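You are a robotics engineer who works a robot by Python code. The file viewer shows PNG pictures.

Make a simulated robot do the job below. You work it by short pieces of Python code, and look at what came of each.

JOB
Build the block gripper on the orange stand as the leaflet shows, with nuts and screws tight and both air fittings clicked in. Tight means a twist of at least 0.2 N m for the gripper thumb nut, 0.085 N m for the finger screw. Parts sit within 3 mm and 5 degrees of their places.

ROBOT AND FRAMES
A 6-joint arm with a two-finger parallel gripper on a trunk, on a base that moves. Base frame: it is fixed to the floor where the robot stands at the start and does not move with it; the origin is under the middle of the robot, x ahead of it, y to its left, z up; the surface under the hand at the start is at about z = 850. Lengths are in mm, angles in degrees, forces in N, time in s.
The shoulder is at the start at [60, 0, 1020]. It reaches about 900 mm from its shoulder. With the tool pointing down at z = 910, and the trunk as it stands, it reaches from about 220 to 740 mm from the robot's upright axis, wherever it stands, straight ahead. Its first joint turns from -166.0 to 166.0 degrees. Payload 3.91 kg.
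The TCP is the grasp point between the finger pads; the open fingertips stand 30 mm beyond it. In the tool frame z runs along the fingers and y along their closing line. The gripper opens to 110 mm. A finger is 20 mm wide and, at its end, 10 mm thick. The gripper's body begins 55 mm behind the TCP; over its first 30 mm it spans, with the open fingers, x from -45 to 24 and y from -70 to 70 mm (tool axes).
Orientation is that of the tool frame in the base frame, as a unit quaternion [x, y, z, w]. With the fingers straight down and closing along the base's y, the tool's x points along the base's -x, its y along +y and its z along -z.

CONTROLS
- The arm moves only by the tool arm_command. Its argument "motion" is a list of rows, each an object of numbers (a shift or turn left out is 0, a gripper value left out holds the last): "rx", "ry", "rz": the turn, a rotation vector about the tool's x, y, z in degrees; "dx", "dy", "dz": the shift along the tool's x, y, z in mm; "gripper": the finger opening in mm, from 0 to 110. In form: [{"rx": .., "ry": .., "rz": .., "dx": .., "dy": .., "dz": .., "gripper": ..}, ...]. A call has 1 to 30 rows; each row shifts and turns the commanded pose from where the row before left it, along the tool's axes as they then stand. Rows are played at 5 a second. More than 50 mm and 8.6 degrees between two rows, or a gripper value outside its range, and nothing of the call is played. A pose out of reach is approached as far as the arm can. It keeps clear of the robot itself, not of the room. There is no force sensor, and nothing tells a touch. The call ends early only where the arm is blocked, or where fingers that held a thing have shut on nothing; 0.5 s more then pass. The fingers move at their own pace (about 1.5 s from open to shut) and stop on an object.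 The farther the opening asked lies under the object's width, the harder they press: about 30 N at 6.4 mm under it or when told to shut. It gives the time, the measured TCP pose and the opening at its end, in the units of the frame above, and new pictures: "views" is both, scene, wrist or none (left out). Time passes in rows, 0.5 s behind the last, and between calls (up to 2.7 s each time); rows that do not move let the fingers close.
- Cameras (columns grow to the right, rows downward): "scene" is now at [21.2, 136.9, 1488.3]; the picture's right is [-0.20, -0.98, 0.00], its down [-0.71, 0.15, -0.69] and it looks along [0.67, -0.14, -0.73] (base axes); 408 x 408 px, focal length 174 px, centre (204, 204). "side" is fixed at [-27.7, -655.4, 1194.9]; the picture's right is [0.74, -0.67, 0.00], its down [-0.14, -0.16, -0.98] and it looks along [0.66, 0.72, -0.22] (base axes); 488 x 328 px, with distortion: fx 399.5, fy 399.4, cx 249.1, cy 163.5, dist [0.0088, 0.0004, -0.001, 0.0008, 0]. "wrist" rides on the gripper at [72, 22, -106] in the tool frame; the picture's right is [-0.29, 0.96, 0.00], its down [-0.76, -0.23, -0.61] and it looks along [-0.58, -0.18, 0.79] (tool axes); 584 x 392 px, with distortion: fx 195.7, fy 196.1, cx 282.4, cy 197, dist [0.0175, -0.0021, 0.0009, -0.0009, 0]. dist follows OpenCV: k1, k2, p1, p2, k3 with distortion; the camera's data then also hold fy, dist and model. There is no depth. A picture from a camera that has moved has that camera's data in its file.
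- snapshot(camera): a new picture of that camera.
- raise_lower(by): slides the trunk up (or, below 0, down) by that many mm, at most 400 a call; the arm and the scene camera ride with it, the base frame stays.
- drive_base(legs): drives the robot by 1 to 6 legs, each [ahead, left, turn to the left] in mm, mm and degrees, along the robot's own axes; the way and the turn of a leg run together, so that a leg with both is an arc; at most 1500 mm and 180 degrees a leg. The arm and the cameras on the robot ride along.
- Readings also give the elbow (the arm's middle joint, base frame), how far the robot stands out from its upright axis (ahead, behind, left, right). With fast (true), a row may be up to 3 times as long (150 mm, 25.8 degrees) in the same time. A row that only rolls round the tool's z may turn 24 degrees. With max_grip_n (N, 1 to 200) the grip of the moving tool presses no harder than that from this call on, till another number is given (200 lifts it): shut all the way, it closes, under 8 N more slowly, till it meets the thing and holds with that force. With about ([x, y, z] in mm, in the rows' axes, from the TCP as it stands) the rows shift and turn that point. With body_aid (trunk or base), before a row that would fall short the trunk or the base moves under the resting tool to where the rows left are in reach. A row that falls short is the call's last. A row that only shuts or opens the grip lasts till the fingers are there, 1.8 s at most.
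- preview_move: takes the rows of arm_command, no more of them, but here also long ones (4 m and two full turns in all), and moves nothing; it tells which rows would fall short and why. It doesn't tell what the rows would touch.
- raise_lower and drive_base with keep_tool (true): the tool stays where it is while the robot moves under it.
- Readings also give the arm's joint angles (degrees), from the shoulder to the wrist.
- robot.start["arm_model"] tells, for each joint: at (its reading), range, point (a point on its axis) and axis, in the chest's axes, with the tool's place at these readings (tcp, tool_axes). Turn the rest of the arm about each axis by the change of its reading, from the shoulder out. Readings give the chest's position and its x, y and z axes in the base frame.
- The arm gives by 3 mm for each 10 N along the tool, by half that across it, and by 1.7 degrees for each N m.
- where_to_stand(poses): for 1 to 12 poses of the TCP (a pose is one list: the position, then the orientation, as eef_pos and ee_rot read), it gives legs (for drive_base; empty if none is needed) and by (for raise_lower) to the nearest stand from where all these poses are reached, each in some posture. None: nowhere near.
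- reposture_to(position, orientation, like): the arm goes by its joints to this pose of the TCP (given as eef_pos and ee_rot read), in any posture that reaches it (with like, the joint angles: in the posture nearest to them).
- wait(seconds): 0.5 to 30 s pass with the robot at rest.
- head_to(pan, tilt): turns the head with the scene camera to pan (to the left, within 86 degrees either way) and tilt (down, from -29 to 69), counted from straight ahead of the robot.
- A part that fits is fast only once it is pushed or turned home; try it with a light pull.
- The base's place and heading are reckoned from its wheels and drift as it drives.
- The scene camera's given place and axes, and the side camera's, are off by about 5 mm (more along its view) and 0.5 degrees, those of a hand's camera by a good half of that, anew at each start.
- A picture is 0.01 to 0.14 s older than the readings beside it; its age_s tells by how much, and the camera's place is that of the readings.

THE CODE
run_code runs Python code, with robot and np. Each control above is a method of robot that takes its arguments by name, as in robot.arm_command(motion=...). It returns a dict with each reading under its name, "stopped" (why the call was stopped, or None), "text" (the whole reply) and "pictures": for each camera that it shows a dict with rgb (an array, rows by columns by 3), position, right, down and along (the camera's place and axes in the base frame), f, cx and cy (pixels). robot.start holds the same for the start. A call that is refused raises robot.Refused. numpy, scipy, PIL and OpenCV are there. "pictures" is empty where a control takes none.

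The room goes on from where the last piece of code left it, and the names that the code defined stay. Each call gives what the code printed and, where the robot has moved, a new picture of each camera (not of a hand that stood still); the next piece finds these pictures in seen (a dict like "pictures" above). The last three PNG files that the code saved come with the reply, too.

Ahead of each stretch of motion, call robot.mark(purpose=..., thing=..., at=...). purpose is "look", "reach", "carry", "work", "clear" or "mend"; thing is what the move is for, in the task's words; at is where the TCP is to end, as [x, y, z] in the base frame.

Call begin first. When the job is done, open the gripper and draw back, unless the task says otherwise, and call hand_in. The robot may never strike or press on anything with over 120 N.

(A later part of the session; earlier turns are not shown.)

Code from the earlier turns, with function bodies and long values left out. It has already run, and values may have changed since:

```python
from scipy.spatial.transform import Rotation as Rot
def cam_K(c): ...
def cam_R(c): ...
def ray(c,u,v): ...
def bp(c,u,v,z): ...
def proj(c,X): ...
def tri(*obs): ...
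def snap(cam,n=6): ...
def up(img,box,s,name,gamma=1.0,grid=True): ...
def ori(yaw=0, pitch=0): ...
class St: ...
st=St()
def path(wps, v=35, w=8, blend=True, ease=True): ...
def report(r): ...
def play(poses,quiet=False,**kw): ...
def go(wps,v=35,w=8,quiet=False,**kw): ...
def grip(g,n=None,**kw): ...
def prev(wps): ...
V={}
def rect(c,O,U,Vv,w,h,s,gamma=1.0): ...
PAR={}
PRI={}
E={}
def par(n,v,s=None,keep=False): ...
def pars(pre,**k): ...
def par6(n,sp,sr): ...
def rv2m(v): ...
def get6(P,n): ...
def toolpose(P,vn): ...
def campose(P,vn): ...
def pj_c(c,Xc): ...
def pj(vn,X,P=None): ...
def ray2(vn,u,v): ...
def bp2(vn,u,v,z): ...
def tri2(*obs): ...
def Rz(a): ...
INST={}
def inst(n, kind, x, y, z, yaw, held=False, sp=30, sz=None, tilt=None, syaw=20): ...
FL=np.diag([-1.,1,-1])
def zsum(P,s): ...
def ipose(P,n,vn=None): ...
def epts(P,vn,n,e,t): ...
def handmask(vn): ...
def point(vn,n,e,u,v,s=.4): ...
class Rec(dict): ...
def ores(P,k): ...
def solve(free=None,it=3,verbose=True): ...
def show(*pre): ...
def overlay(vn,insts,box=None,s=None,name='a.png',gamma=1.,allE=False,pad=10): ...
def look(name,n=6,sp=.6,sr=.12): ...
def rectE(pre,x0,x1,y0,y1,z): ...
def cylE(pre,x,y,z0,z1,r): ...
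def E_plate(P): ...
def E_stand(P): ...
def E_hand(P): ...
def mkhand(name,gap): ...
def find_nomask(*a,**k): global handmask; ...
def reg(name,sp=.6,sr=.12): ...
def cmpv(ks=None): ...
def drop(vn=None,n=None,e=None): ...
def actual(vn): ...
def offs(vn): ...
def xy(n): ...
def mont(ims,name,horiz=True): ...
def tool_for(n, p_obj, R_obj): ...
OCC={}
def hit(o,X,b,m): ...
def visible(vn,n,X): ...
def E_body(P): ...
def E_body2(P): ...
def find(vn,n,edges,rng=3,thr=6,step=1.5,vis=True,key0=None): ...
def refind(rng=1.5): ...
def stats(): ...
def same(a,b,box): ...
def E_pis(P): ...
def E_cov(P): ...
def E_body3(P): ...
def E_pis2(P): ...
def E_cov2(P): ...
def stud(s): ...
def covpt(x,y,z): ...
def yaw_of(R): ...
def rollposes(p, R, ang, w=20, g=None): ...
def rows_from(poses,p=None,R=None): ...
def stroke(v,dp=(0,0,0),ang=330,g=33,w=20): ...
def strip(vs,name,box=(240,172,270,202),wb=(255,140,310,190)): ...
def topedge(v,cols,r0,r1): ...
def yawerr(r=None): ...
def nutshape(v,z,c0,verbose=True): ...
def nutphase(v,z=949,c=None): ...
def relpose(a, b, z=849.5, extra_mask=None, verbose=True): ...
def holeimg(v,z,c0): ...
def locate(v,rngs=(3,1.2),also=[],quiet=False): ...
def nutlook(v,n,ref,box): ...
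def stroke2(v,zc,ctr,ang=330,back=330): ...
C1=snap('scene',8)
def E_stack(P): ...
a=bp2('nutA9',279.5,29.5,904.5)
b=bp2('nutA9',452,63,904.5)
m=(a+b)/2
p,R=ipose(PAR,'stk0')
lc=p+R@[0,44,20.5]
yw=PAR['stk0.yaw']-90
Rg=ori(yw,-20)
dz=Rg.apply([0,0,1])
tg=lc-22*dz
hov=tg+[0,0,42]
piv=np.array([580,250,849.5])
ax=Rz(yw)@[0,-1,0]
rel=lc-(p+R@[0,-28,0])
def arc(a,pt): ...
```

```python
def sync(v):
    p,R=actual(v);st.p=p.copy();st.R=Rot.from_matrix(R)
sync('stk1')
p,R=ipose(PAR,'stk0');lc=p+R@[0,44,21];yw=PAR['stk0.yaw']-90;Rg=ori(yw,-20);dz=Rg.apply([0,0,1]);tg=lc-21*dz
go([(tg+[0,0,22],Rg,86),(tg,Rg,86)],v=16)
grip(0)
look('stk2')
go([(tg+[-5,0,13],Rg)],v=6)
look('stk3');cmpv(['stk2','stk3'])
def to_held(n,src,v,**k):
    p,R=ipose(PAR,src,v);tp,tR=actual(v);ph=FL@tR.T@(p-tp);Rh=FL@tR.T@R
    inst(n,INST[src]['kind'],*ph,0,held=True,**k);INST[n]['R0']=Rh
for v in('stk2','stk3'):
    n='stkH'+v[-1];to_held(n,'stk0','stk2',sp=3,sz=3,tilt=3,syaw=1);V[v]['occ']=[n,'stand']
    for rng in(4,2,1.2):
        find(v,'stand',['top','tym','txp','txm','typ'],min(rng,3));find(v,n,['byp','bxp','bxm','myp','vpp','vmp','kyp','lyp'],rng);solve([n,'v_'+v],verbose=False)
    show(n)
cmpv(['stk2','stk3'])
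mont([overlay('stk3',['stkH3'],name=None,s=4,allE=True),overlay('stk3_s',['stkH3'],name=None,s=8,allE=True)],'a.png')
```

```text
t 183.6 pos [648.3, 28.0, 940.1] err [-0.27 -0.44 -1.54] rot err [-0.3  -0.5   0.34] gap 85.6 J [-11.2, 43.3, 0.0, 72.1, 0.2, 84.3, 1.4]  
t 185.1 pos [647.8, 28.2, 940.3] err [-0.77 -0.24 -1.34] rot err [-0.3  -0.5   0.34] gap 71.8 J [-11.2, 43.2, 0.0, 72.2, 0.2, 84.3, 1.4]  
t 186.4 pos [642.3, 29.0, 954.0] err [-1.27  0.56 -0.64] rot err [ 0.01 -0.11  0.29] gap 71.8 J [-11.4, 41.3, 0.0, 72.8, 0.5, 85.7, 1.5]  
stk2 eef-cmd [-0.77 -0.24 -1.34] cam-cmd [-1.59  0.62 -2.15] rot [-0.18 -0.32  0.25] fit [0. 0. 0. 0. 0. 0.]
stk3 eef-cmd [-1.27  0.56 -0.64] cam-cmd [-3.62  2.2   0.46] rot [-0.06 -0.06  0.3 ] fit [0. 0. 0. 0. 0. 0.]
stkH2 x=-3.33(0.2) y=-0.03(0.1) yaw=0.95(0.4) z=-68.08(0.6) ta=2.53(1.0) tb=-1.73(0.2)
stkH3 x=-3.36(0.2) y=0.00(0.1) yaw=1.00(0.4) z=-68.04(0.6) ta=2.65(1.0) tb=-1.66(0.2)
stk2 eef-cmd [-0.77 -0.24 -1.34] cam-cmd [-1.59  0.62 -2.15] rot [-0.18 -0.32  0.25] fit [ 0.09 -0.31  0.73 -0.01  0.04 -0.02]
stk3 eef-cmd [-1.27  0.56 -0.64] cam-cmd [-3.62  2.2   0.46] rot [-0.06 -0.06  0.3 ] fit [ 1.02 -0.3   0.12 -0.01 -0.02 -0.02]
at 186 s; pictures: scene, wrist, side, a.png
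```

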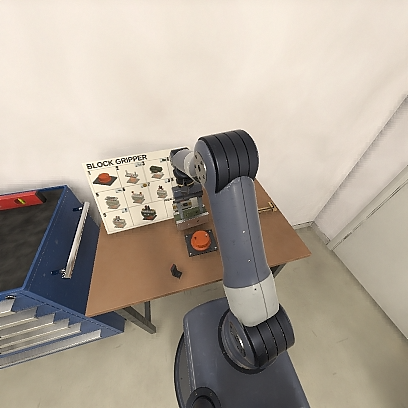

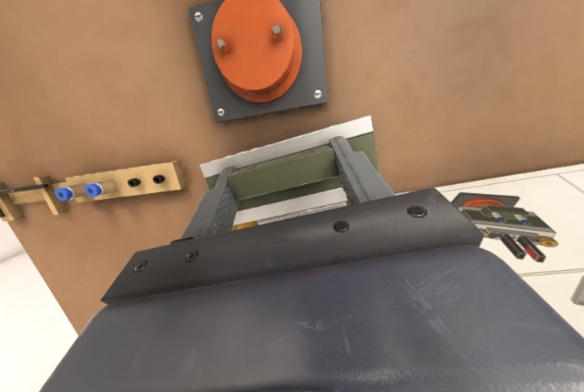

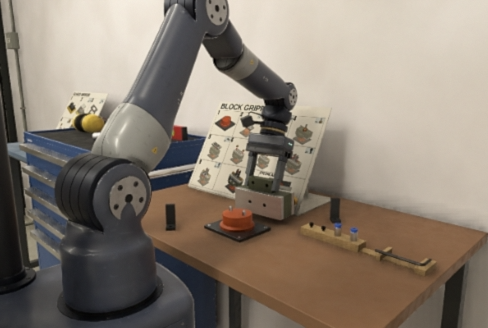

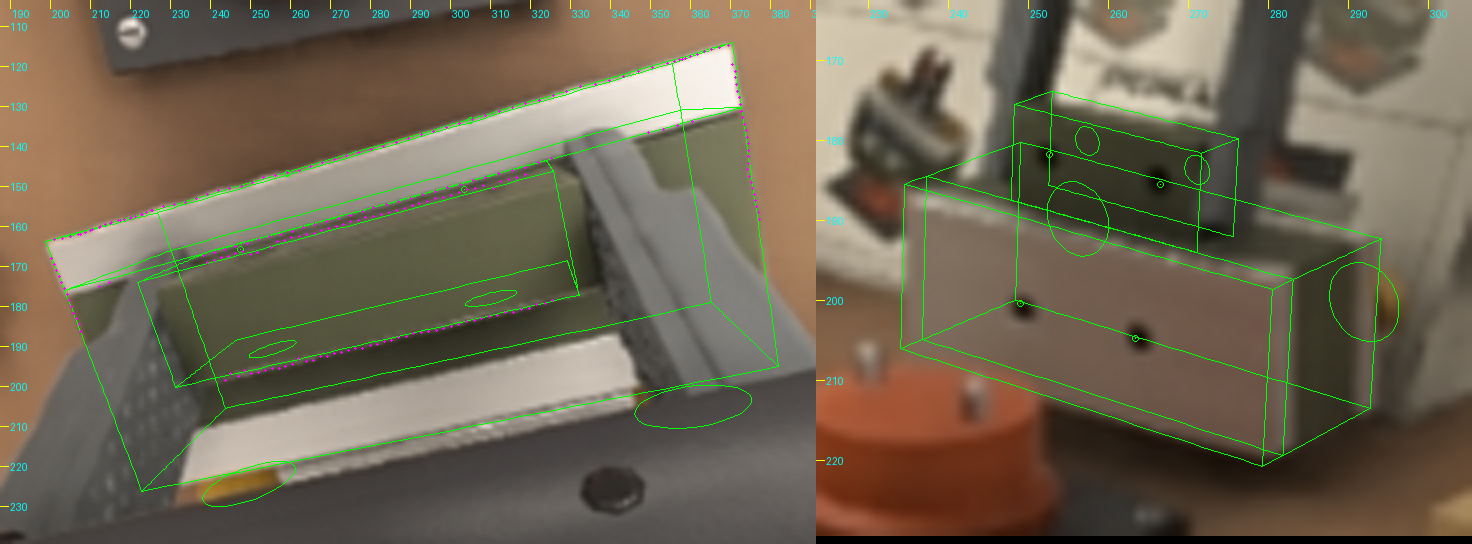

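```python
drop(n='stkH2');drop(n='stkH3')
p,R=ipose(PAR,'stk0');tp2,tR2=actual('stk2');gc=tp2+21*tR2[:,2];rel=gc-(p+R@[0,-28,0]);print(R.T@(gc-p),(p+R@[0,-28,0]))
piv=np.array([578,250,850.3]);o=np.array([-1.5,1,0])
def arc(a,pt,h=0,pv=None): 
    Rt=ori(yw,pt);return ((piv if pv is None else np.array(pv,float))+[0,0,h]-o+Rot.from_rotvec(np.radians(a)*ax).apply(rel)-21*Rt.apply([0,0,1]),Rt)
robot.mark(purpose='mend',thing='stand the fallen gripper stack upright on the table',at=[float(a) for a in arc(90,44)[0]])
go([arc(0,-20,14,[603,110,850.3]),arc(8,-12,12,[590,185,850.3]),arc(25,5,8),arc(45,25,4),arc(64,44,0)],v=16,w=5)
look('stk4');cmpv(['stk4']);print(same('stk3','stk4',(240,165,320,200)))
to_held('stkH','stk0','stk2',sp=3,sz=3,tilt=3,syaw=1)
mont([overlay('stk4',['stkH'],name=None,s=4,allE=True),overlay('stk4_s',['stkH'],name=None,s=10,allE=True)],'a.png')
```

```text
[ 0.43 42.54 19.67] [620.49  24.15 849.97]
t 191.8 pos [504.0, 238.8, 924.8] err [-7.26  1.45 10.62] rot err [ 0.32 -1.43 -0.01] gap 71.8 J [-60.5, 27.3, 0.0, 116.5, -84.5, 33.6, 124.4]  
stk4 eef-cmd [-7.26  1.45 10.62] cam-cmd [-8.52  0.53  9.66] rot [ 0.18 -1.39  0.12] fit [0. 0. 0. 0. 0. 0.]
Traceback (most recent call last):
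  File "code66", line 9, in <module>
    look('stk4');cmpv(['stk4']);print(same('stk3','stk4',(240,165,320,200)))
                                      ~~~~^^^^^^^^^^^^^^^^^^^^^^^^^^^^^^^^^
  File "code28", line 8, in same
    w=np.eye(2,3,dtype=np.float32);cc,w=cv2.findTransformECC(f(a),f(b),w,cv2.MOTION_TRANSLATION);return np.round(w[:,2],2),round(cc,3)
                                        ~~~~~~~~~~~~~~~~~~~~^^^^^^^^^^^^^^^^^^^^^^^^^^^^^^^^^^^^
cv2.error: OpenCV(4.12.0) /io/opencv/modules/video/src/ecc.cpp:574: error: (-7:Iterations do not converge) NaN encountered. in function 'findTransformECC'
at 192 s; pictures: scene, wrist, side
```

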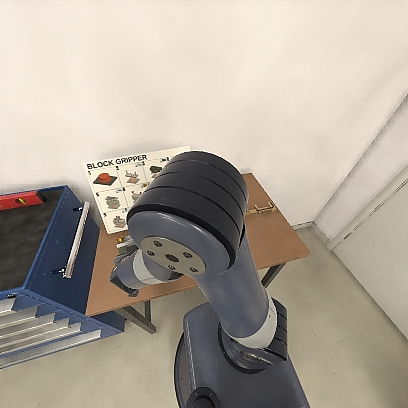

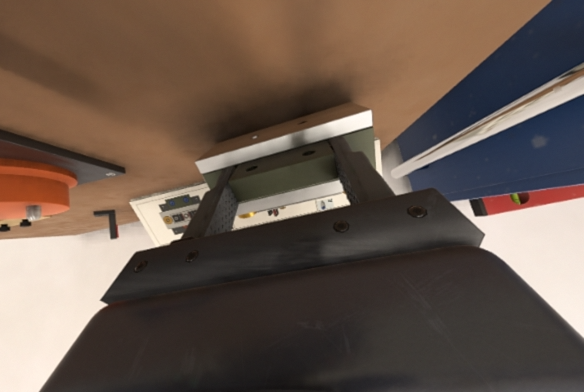

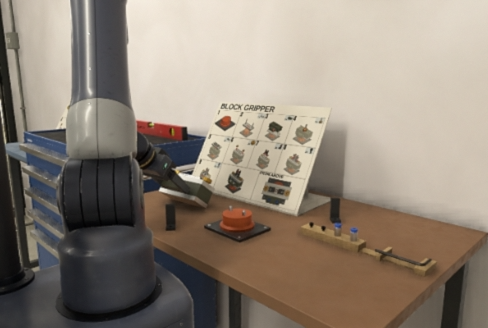

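```python
tp,tR=actual('stk4');gc=tp+21*tR[:,2];r_=np.linalg.norm(rel);h=gc[2]-850;el=np.degrees(np.arcsin(h/r_));el0=np.degrees(np.arctan2(19.67,70.54));a_now=90-(el-el0);print(gc,r_,a_now)
pe=gc-Rot.from_rotvec(np.radians(a_now)*ax).apply(rel);print(pe)
Rs=Rz(yw+90)@rv2m([90-a_now,0,0]);inst('stk4i','stack',*(pe+Rs@[0,28,0]),0,sp=3,sz=3,tilt=4,syaw=1);INST['stk4i']['R0']=Rs
mont([overlay('stk4',['stk4i'],name=None,s=4,allE=True),overlay('stk4_s',['stk4i'],name=None,s=10,allE=True,gamma=.7)],'a.png')
```

```text
[517.48 240.4  909.09] 73.23604803859702 51.797324136280054
[559.95 247.67 849.87]
at 192 s; pictures: a.png
```

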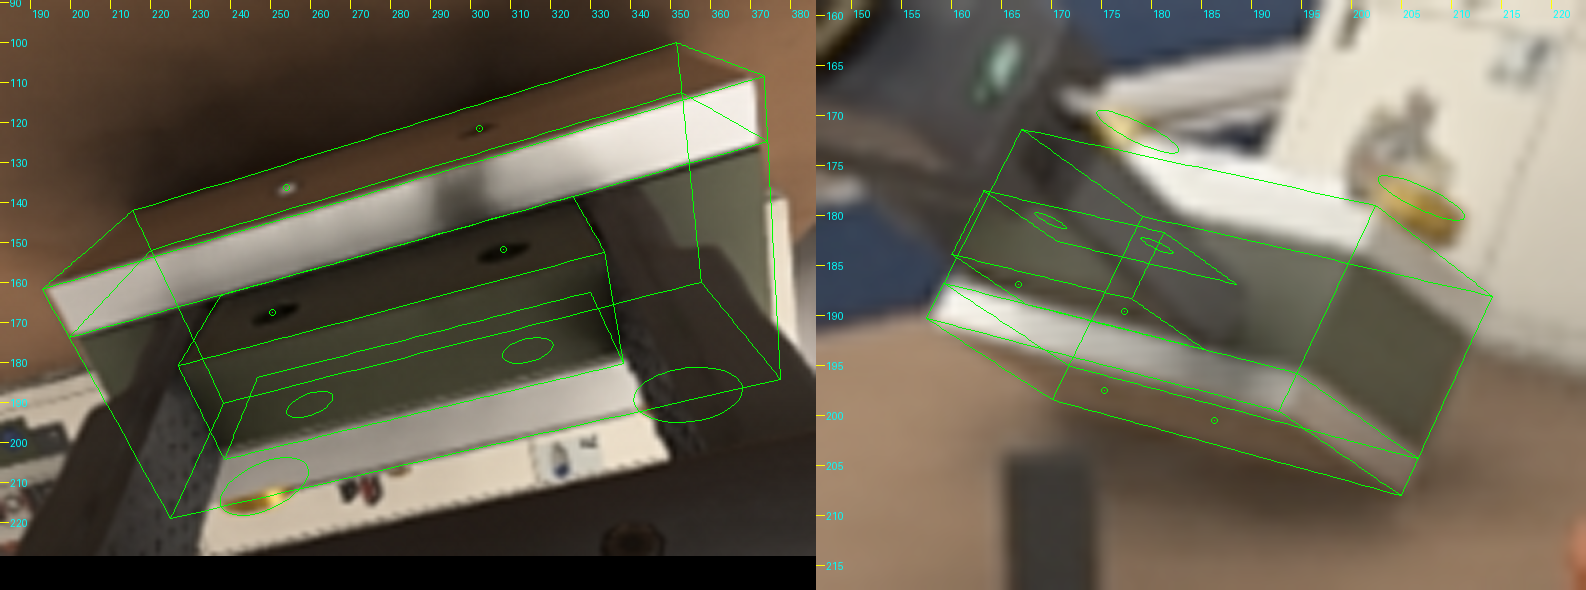

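```python
piv=np.array([pe[0],pe[1],850.]);o=np.array([-1.5,1,-.5])
go([arc(a,44) for a in(52,58,65,72,79,85,90)],v=6,w=5)
look('stk5');cmpv(['stk5'])
inst('stk1','stack',*(piv+Rz(yw+90)@[0,28,0]),yw+90,sp=4,sz=1.5,tilt=2,syaw=2)
mont([overlay('stk5',['stk1'],name=None,s=4,allE=True),overlay('stk5_s',['stk1'],name=None,s=10,allE=True,gamma=.7)],'a.png')
```

```text
t 194.5 pos [472.4, 231.8, 888.2] err [-5.19 -0.56  2.71] rot err [ 0.28 -0.71  0.25] gap 71.8 J [-65.0, 31.6, 0.0, 120.6, -92.4, 35.2, 138.7]  
stk5 eef-cmd [-5.19 -0.56  2.71] cam-cmd [-5.39 -0.01  2.34] rot [ 0.25 -0.58  0.13] fit [0. 0. 0. 0. 0. 0.]
at 195 s; pictures: scene, wrist, side, a.png
```

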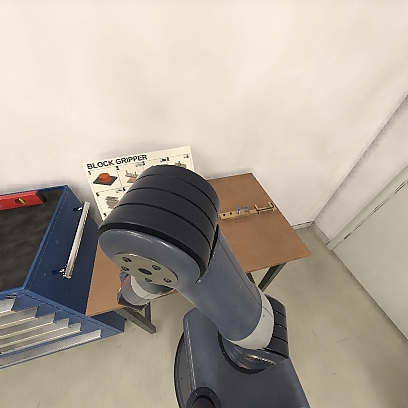

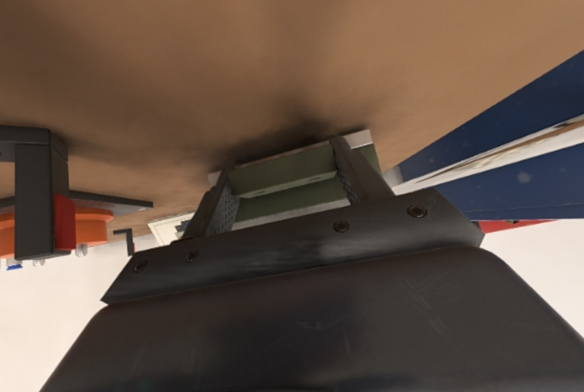

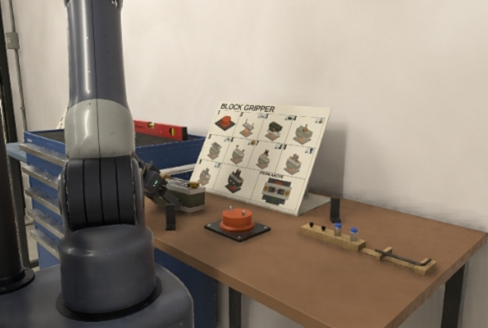

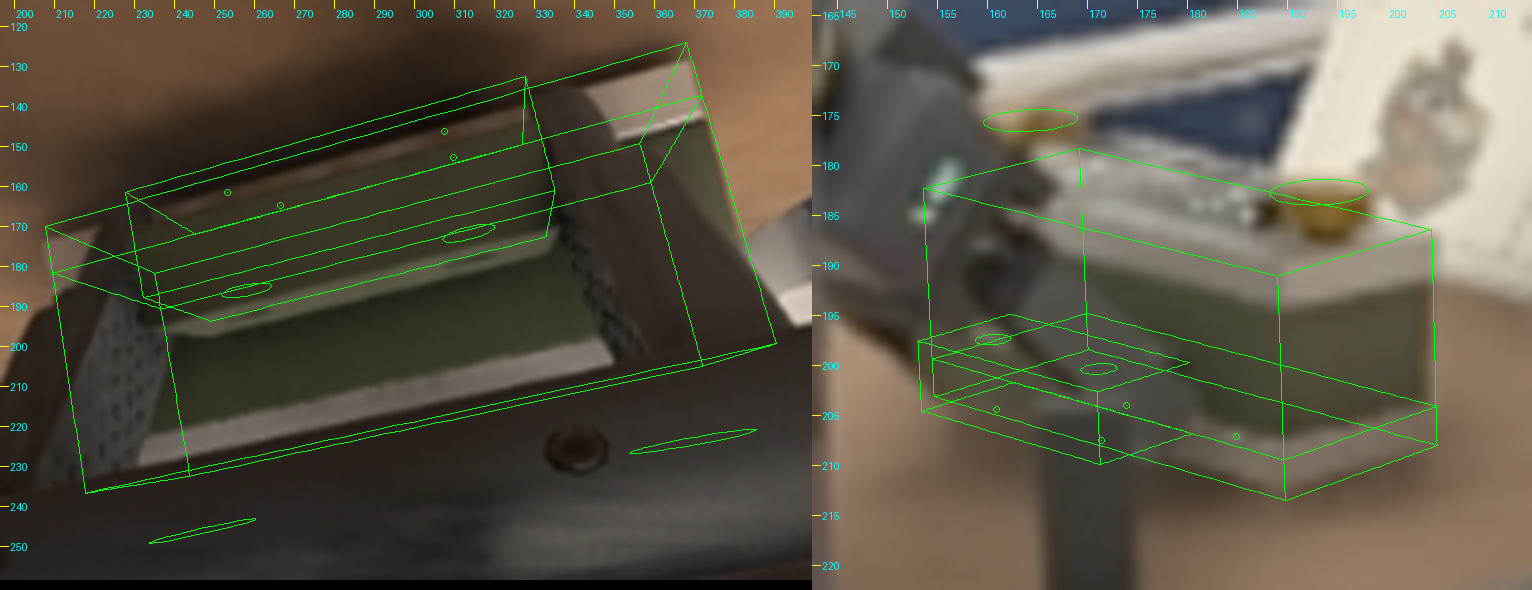

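```python
p1=st.p+[-3.5,-.5,-2.8]
play([((st.p+p1)/2,st.R,None),(p1,st.R,None),(p1,st.R,None),(p1,st.R,88)])
m=xy('stk1');bk=-st.R.apply([0,0,1])
robot.mark(purpose='mend',thing='grip the upright gripper stack from above',at=[float(m[0]),float(m[1]),913])
go([(p1+bk*25+[0,0,15],st.R,88),(p1+bk*25+[10,2,75],ori(25,30),84),(np.r_[m,990]+[-10,0,0],ori(90,3),78),(np.r_[m,965],ori(yw+90),78)],v=25,w=8)
look('stk6');V['stk6']['occ']=['stk1','stand']
for rng in(5,3,1.2):
    find('stk6','stk1',['txp','txm','typ','tym','lxp','lyp','lxm','pp','pm','nm'],rng);find('stk6_s','stk1',['txm','typ','byp','bxm','vmm'],1.5);solve(['stk1','v_stk6'],verbose=False)
show('stk1');cmpv(['stk6'])
mont([overlay('stk6',['stk1'],name=None,s=4,allE=True),overlay('stk6_s',['stk1'],name=None,s=10,allE=True,gamma=.7)],'a.png')
```

```text
t 196.3 pos [474.4, 231.6, 879.9] err [ 0.31 -0.26 -2.79] rot err [-0.22 -0.13  0.44] gap 88.0 J [-64.5, 32.8, 0.0, 120.6, -93.8, 34.8, 139.9]  
t 200.0 pos [529.7, 239.9, 962.4] err [-2.65 -3.1  -2.6 ] rot err [ 0.03 -0.32  0.52] gap 78.9 J [-42.9, 30.1, 0.0, 87.5, -0.3, 62.2, -57.0]  
stk1 x=529.68(0.5) y=241.89(0.6) yaw=99.87(0.2) z=849.97(0.4) ta=-0.44(0.3) tb=0.34(0.3)
stk6 eef-cmd [-2.65 -3.1  -2.6 ] cam-cmd [-3.71 -2.8  -2.38] rot [-0.03 -0.38  0.51] fit [ 0.22 -0.01  0.09 -0.   -0.03  0.01]
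at 200 s; pictures: scene, wrist, side, a.png
```

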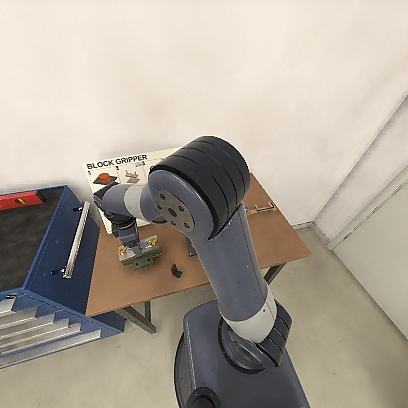

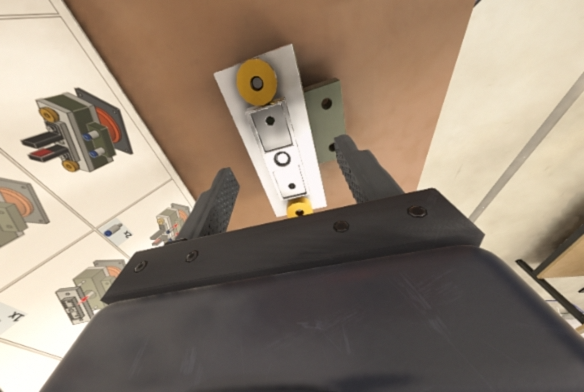

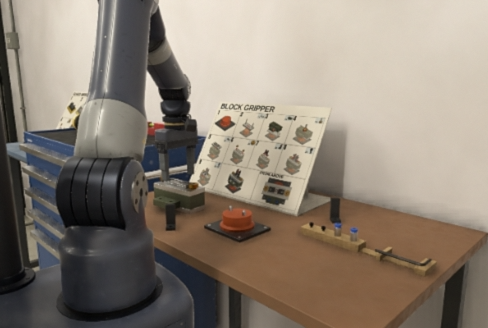

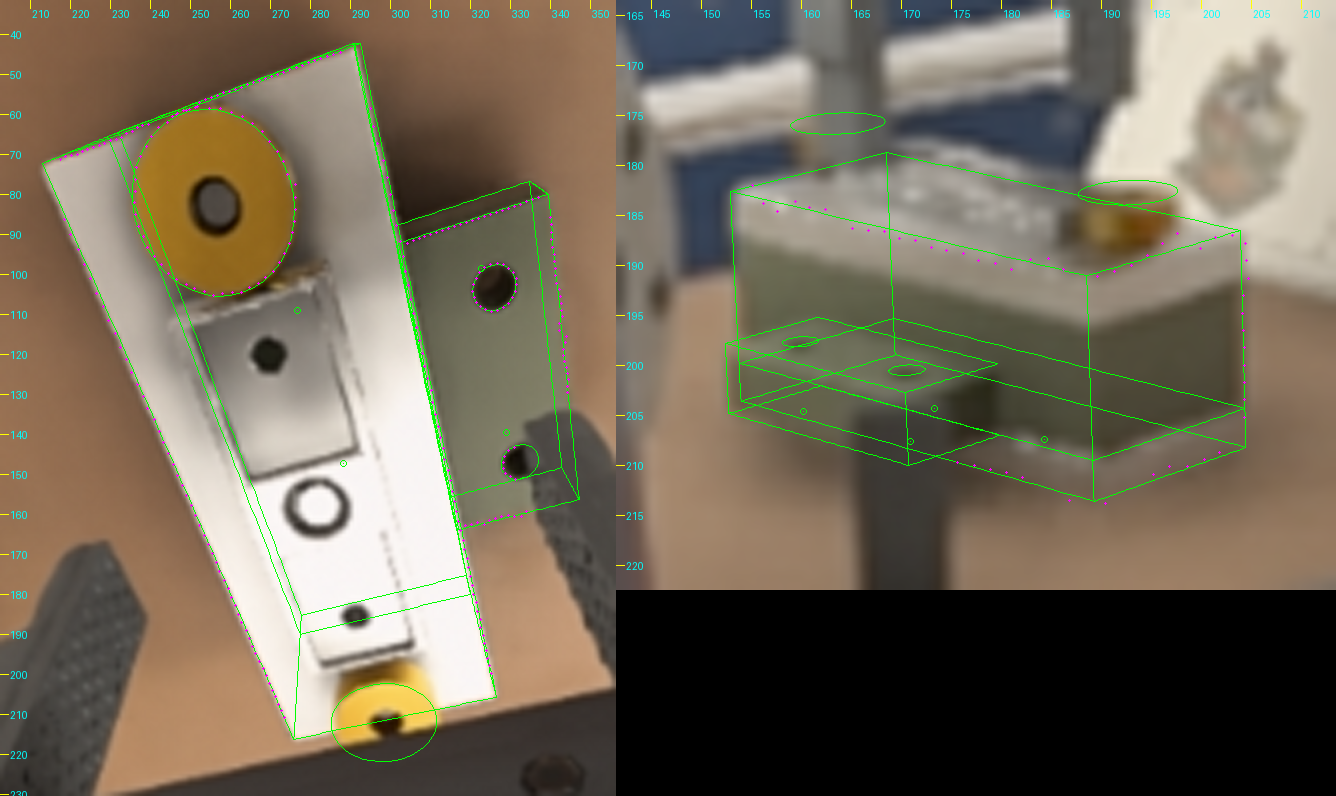

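```python
PRI['sk.H']=(59,1.5);PRI['stk1.ta']=(0,.1);PRI['stk1.tb']=(0,.1);PRI['stk1.z']=(849.6,.5)
find('stk1','stk0',['typ'],2);find('nutA9_s','stk0',['txm','typ'],1.5)
for rng in(1.5,1.2):
    find('stk6','stk1',['txp','txm','typ','tym','lxp','lyp','lxm','pp','pm','nm'],rng);find('stk6_s','stk1',['txm','typ','byp','bxm','vmm','myp','mxm'],1.5);solve(['stk1.','v_stk6','sk.','stk0'],verbose=False)
show('stk1','sk');sync('stk6')
yw1=PAR['stk1.yaw'];tg=np.r_[xy('stk1'),914]
go([(tg+[0,0,32],ori(yw1),72),(tg,ori(yw1),72)],v=18)
grip(0)
look('stk7');to_held('stkG','stk1','stk7',sp=3,sz=2,tilt=.4,syaw=.5)
for rng in(4,2,1.2): find('stk7','stkG',['txm','typ','tym','lyp','lxm','pm','nm'],rng);solve(['stkG'],verbose=False)
show('stkG')
tp,tR=tool_for('stkG',np.r_[xy('stand')+[.3,.4],890.3+17],Rz(PAR['stand.yaw']));print(tp)
robot.mark(purpose='mend',thing='gripper stack back onto the orange stand',at=[float(tp[0]),float(tp[1]),float(tp[2]-17)])
p0=st.p.copy()
go([(p0+[0,-3,14],st.R),(p0+[3,-85,60],ori(96)),(tp+[0,8,5],tR),(tp,tR)],v=16,w=5)
look('stk8');V['stk8']['occ']=['stkG','stand']
for rng in(3,1.2):
    find('stk8','stkG',['txm','typ','tym','lyp','lxm','pm','nm'],1.5);find('stk8','stand',['top','typ','txm'],rng);find('stk8_s','stkG',['txm','typ','byp','bxm','vmm','vpp','myp','mxm'],1.5);solve(['v_stk8','stkG'],verbose=False)
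cmpv(['stk8']);show('stkG');p,R=ipose(PAR,'stkG','stk8');print(p-np.r_[xy('stand'),890.3],Rot.from_matrix(R).as_euler('xyz',degrees=True))
mont([overlay('stk8',['stkG','stand'],name=None,s=3.5),overlay('stk8_s',['stkG','stand'],name=None,s=9,allE=True,gamma=.7)],'a.png')
```

```text
stk1 x=530.25(0.5) y=242.55(0.5) yaw=100.04(0.2) z=850.29(0.3) ta=-0.04(0.1) tb=0.02(0.1)
sk H=59.81(0.2) ph=10.99(0.1) lh=30.36(0.2) dn=1.80(1.0)
t 201.2 pos [532.5, 245.0, 915.1] err [2.25 2.45 1.1 ] rot err [-0.19  0.31 -0.31] gap 72.4 J [-42.9, 35.3, 0.0, 89.0, 0.2, 56.0, -56.7]  
t 202.4 pos [530.7, 245.8, 913.7] err [ 0.45  3.25 -0.3 ] rot err [-0.12  0.4  -0.22] gap 56.2 J [-43.0, 35.4, 0.0, 89.0, 0.3, 56.1, -56.8]  
stkG x=-0.96(0.3) y=-0.54(0.2) yaw=0.07(0.1) z=-64.04(0.3) ta=-0.05(0.2) tb=-0.49(0.2)
[537.37  10.66 971.33]
t 206.4 pos [539.5, 13.1, 971.5] err [2.13 2.44 0.17] rot err [-0.11  0.13 -0.22] gap 56.2 J [-12.6, 15.8, 0.0, 105.5, -0.7, 59.4, -79.0]  
stk8 eef-cmd [2.13 2.44 0.17] cam-cmd [0.89 2.06 1.65] rot [-0.21 -0.   -0.2 ] fit [-0.18 -0.22 -0.67 -0.    0.03 -0.04]
stkG x=-0.89(0.2) y=-0.46(0.1) yaw=0.03(0.1) z=-64.14(0.2) ta=0.05(0.2) tb=-0.55(0.2)
[ 0.89  2.07 17.88] [ 0.14  0.15 92.35]
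at 206 s; pictures: scene, wrist, side, a.png
```

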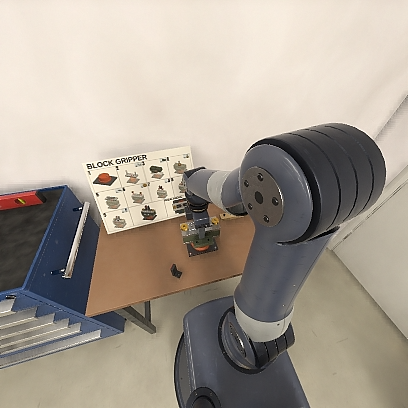

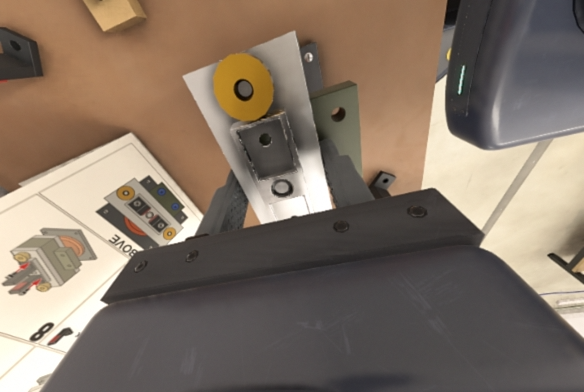

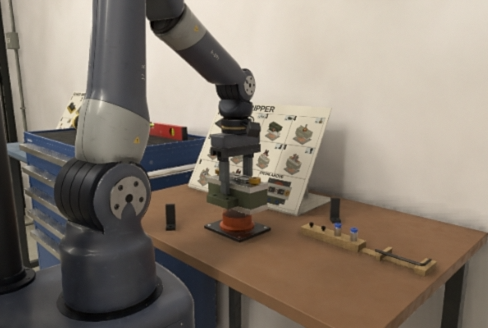

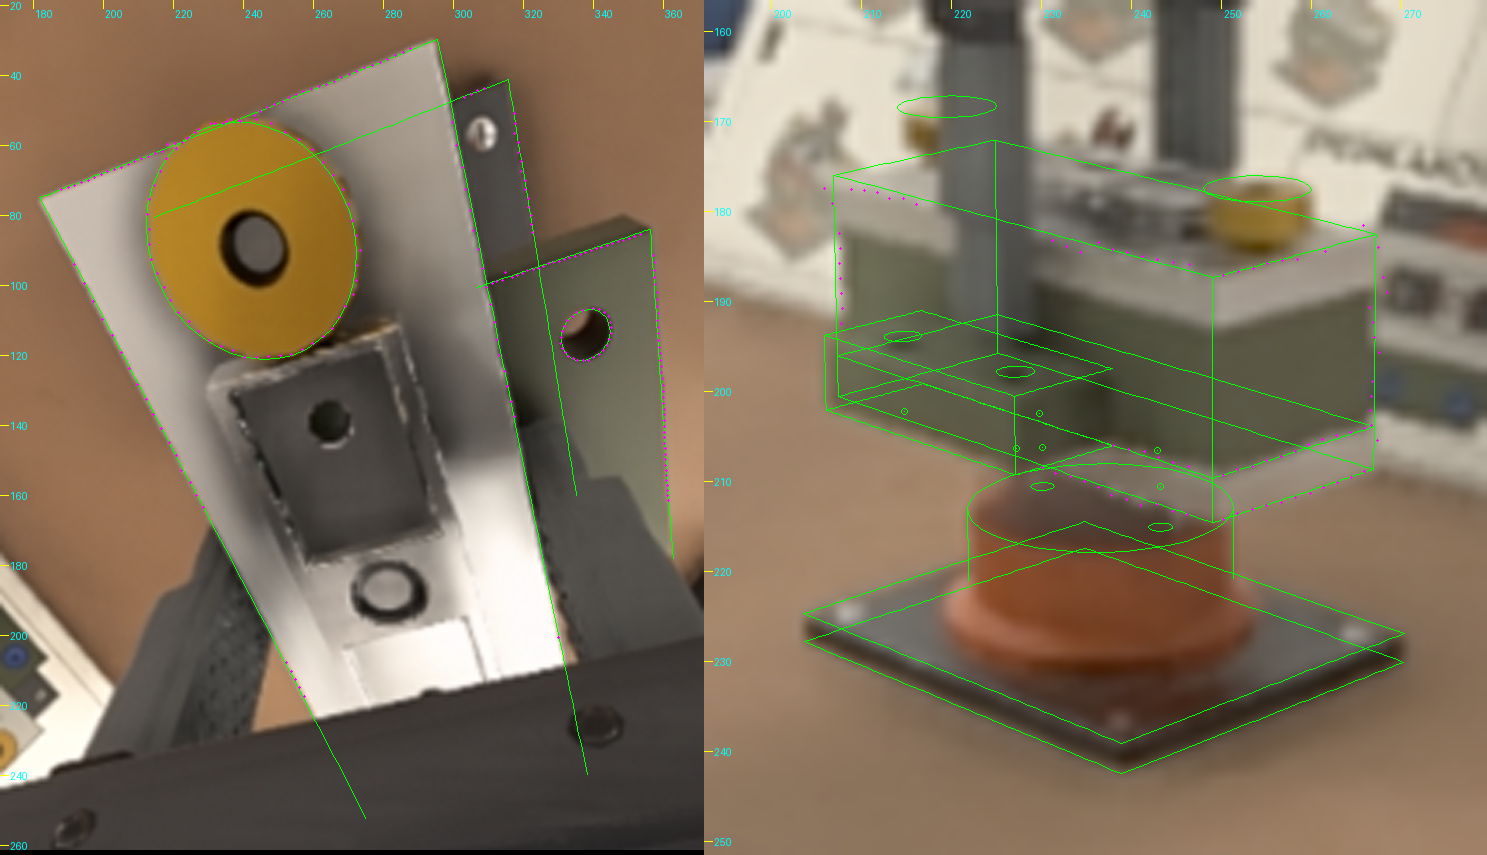

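```python
p0=st.p.copy();d=np.array([-.5,-1.6,0])
go([(p0+d+[0,0,-4],st.R),(p0+d+[0,0,-12],st.R)],v=4)
def stkloc(v):
    look(v);V[v]['occ']=['stkG','stand']
    for rng in(3,1.2):
        find(v,'stand',['top','typ','txm'],rng);find(v+'_s','stkG',['txm','typ','bxm','vmm','vpp','myp','mxm'],1.5);solve(['v_'+v],verbose=False)
    cmpv([v]);e=ipose(PAR,'stkG',v)[0]-np.r_[xy('stand'),890.3];print(e);return e
e=stkloc('stk9')
if e[2]<7.2:
    go([(st.p+[0,0,-e[2]-.3],st.R)],v=3);e=stkloc('stk10');v='stk10'
else: v='stk9'
mont([overlay(v,['stkG','stand'],name=None,s=3.5,box=(170,20,370,260),allE=True),overlay(v+'_s',['stkG','stand'],name=None,s=9,allE=True,gamma=.7)],'a.png')
```

```text
t 208.2 pos [537.7, 10.5, 957.2] err [ 0.83  1.44 -2.13] rot err [-0.03  0.21 -0.05] gap 56.2 J [-12.3, 17.2, 0.0, 106.7, -0.5, 56.9, -79.6]  
stk9 eef-cmd [ 0.83  1.44 -2.13] cam-cmd [-0.03  1.39 -1.04] rot [-0.06  0.21 -0.02] fit [ 0.43  0.15  0.25  0.02  0.04 -0.06]
[-0.17  0.35  4.11]
t 209.0 pos [537.2, 12.4, 955.4] err [0.33 3.34 0.48] rot err [-0.03  0.21 -0.05] gap 56.2 J [-12.3, 17.6, 0.0, 106.9, -0.5, 56.3, -79.6]  
stk10 eef-cmd [0.33 3.34 0.48] cam-cmd [0.43 1.52 0.84] rot [-0.09  0.24 -0.11] fit [ 0.09  0.12 -0.47  0.05  0.03 -0.06]
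[-0.08  0.46  0.85]
at 209 s; pictures: scene, wrist, side, a.png
```

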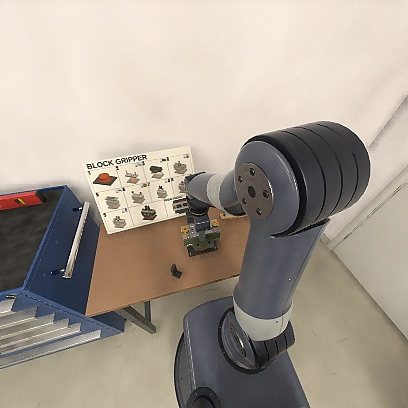

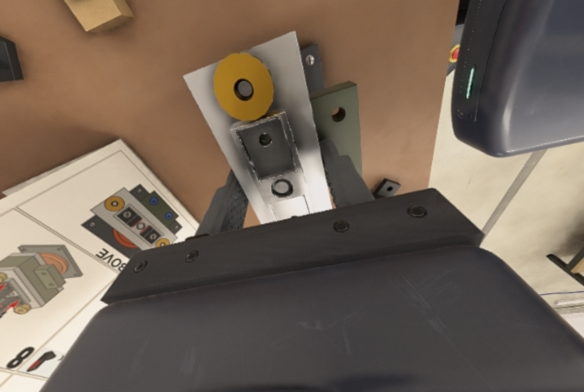

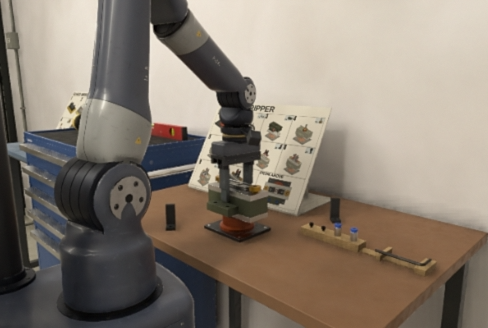

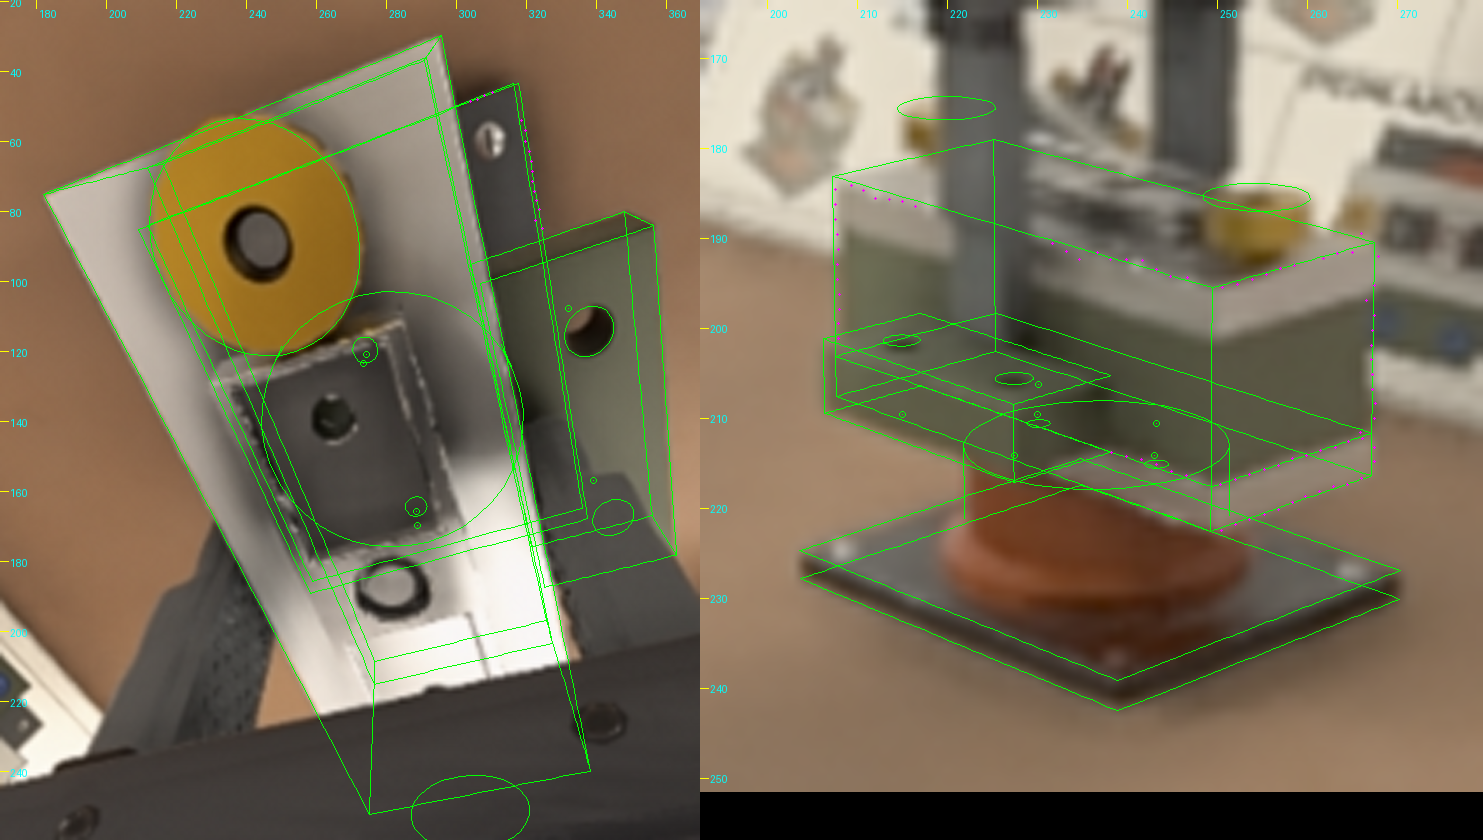

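```python
robot.mark(purpose='clear',thing='gripper stack',at=[537,11,1003])
p0=st.p.copy();play([(p0,st.R,68)])
robot.mark(purpose='reach',thing='left gripper thumb nut',at=[535,65,991])
go([(p0+[0,0,50],st.R,68),([535,50,1008],ori(150),40),([534.6,63.6,1004],ori(186),34),([534.6,63.6,998],ori(186),34)],v=22,w=8.4)
CV='cover3';BD='body3';inst(CV,'cover',*xy('cover2'),PAR['cover.z'],PAR['cover2.yaw'],sp=1.5,sz=1,syaw=1.5);inst(BD,'body',*xy('body2'),'body.z',PAR['body2.yaw'],sp=1.5,syaw=1.5)
inst('nutR3','nut',539,-48.4,949.8,0,sp=1.5,sz=.3,syaw=.01);inst('nutL','nut',535,65,951.5,0,sp=1.5,sz=.6,syaw=.01)
OC=[CV,BD,'stand','nutR3','nutL']
look('nutA10');V['nutA10']['occ']=OC;locate('nutA10',(4,2,1.2),also=[CV,BD])
for rng in(3,1.2):
    for n in('nutR3','nutL'): find('nutA10',n,['top','hole'],rng)
    find('nutA10_s',CV,['txm','typ','bxm','byp'],1.2);find('nutA10_s',BD,['vmm','vpp','lyp','pp','pm'],1.2)
    solve(['nutR3','nutL',CV,BD,'v_nutA10'],verbose=False)
show(CV,BD,'nutR3','nutL');print(actual('nutA10')[0])
mont([overlay('nutA10',OC,name=None,s=4),overlay('nutA10_s',[CV,BD],name=None,s=9)],'a.png')
```

```text
t 209.6 pos [538.3, 11.6, 956.6] err [1.43 2.54 1.68] rot err [-0.11  0.13 -0.05] gap 68.0 J [-12.3, 17.5, 0.0, 107.0, -0.5, 56.3, -79.6]  
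t 212.8 pos [535.1, 64.9, 999.6] err [0.5 1.3 1.6] rot err [-0.37  0.44 -0.27] gap 35.4 J [-21.0, 14.9, 0.0, 101.3, -0.1, 64.3, -164.6]  
nutA10 eef-cmd [0.5 1.3 1.6] cam-cmd [-0.04  0.92  0.17] rot [-0.28  0.41 -0.33] fit [-0.08  0.55  0.22  0.03  0.02 -0.04]
cover3 x=537.03(0.2) y=8.40(0.2) yaw=92.92(0.2) z=937.68(0.2)
body3 x=537.40(0.3) y=8.95(0.4) yaw=92.24(0.4)
nutR3 x=539.34(0.3) y=-48.85(0.3) yaw=-0.00(0.0) z=949.80(0.3)
nutL x=534.66(0.4) y=65.01(0.3) yaw=-0.00(0.0) z=951.51(0.6)
[534.29  65.07 998.52]
at 213 s; pictures: scene, wrist, side, a.png
```

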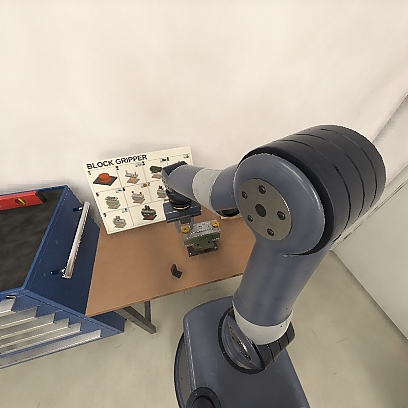

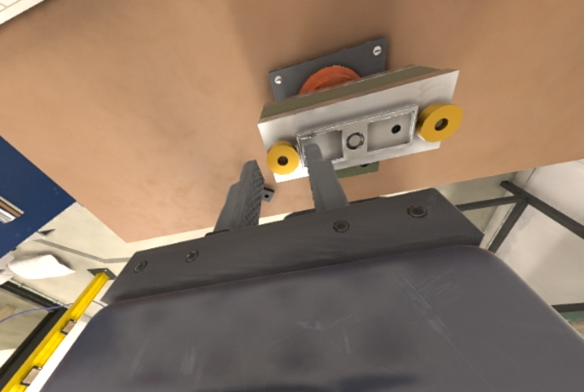

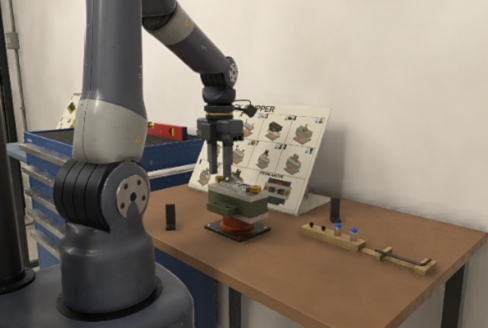

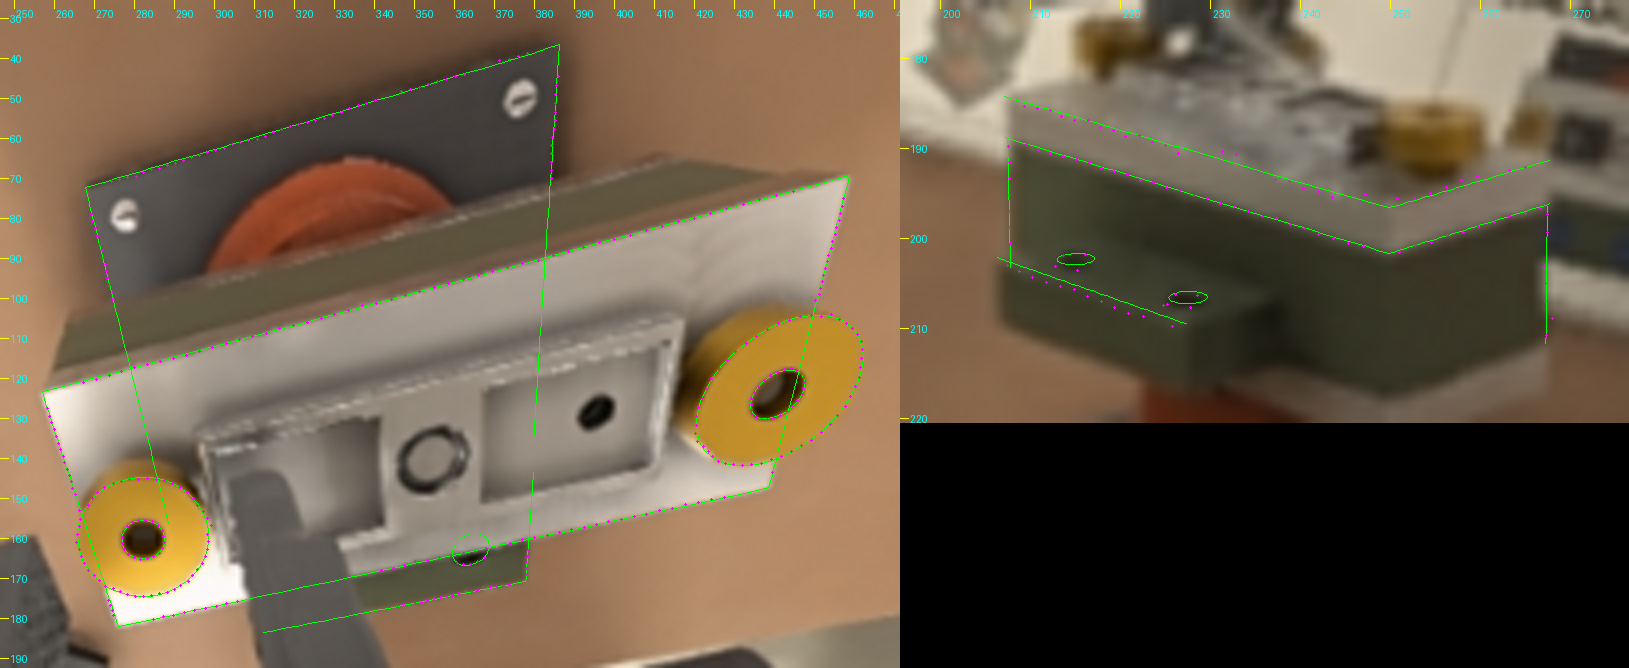

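```python
def settle(v,tgt,tolxy=1.2,zlo=-.5,zhi=.6,n=3):
    for i in range(n):
        k=v+'_%d'%i;look(k,4);V[k]['occ']=OC;locate(k,quiet=True);e=np.array(tgt)-actual(k)[0];print(k,'err',-e)
        if np.linalg.norm(e[:2])<tolxy and zlo<-e[2]<zhi: return k
        assert np.linalg.norm(e)<5
        if i<n-1: play([(st.p+e*.85,st.R,None)],quiet=True)
    return k
sync('nutA10');sL=np.r_[xy('nutL'),958.9];tg=np.r_[sL[:2],991.7]
robot.mark(purpose='work',thing='screw the left gripper thumb nut down',at=[535,65,991])
go([(tg,ori(186))],v=4)
k=settle('nutA11',tg);assert actual(k)[0][2]>991
play([(st.p,st.R,0)]+rollposes(st.p,st.R,330,18))
look('nutA12');V['nutA12']['occ']=OC;locate('nutA12');print(actual('nutA12')[0],yawerr())
for i in(8,12): print(topedge('nutA%d'%i,(218,221),171,180))
strip(['nutA8',k,'nutA12'],'a.png',box=(205,163,235,193))
```

```text
t 213.7 pos [535.9, 64.8, 990.3] err [ 1.24 -0.21 -1.4 ] rot err [ 0.36 -0.21  0.31] gap 35.4 J [-20.6, 15.3, 0.0, 102.3, 0.3, 62.1, -165.6]  
nutA11_0 err [ 0.46 -0.77 -0.84]
nutA11_1 err [-0.07  0.27  0.05]
t 219.3 pos [536.4, 66.1, 990.9] err [ 2.12  0.44 -1.51] rot err [ 0.32 -0.26 -0.25] gap 24.5 J [-20.7, 15.3, 0.0, 102.4, 0.2, 62.0, 164.9]  
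nutA12 eef-cmd [ 2.12  0.44 -1.51] cam-cmd [ 1.41 -1.6  -2.44] rot [ 0.37 -0.22 -0.27] fit [-0.73  0.59  0.65  0.04 -0.01  0.07]
[534.96  64.65 990.61] -0.26252258385581717
(np.float64(175.71601335180148), array([0.51, 0.52, 0.54, 0.53, 0.35, 0.13, 0.08, 0.03, 0.01]))
(np.float64(176.03948195185782), array([0.51, 0.52, 0.51, 0.53, 0.5 , 0.18, 0.08, 0.05, 0.01]))
at 219 s; pictures: scene, wrist, side, a.png
```

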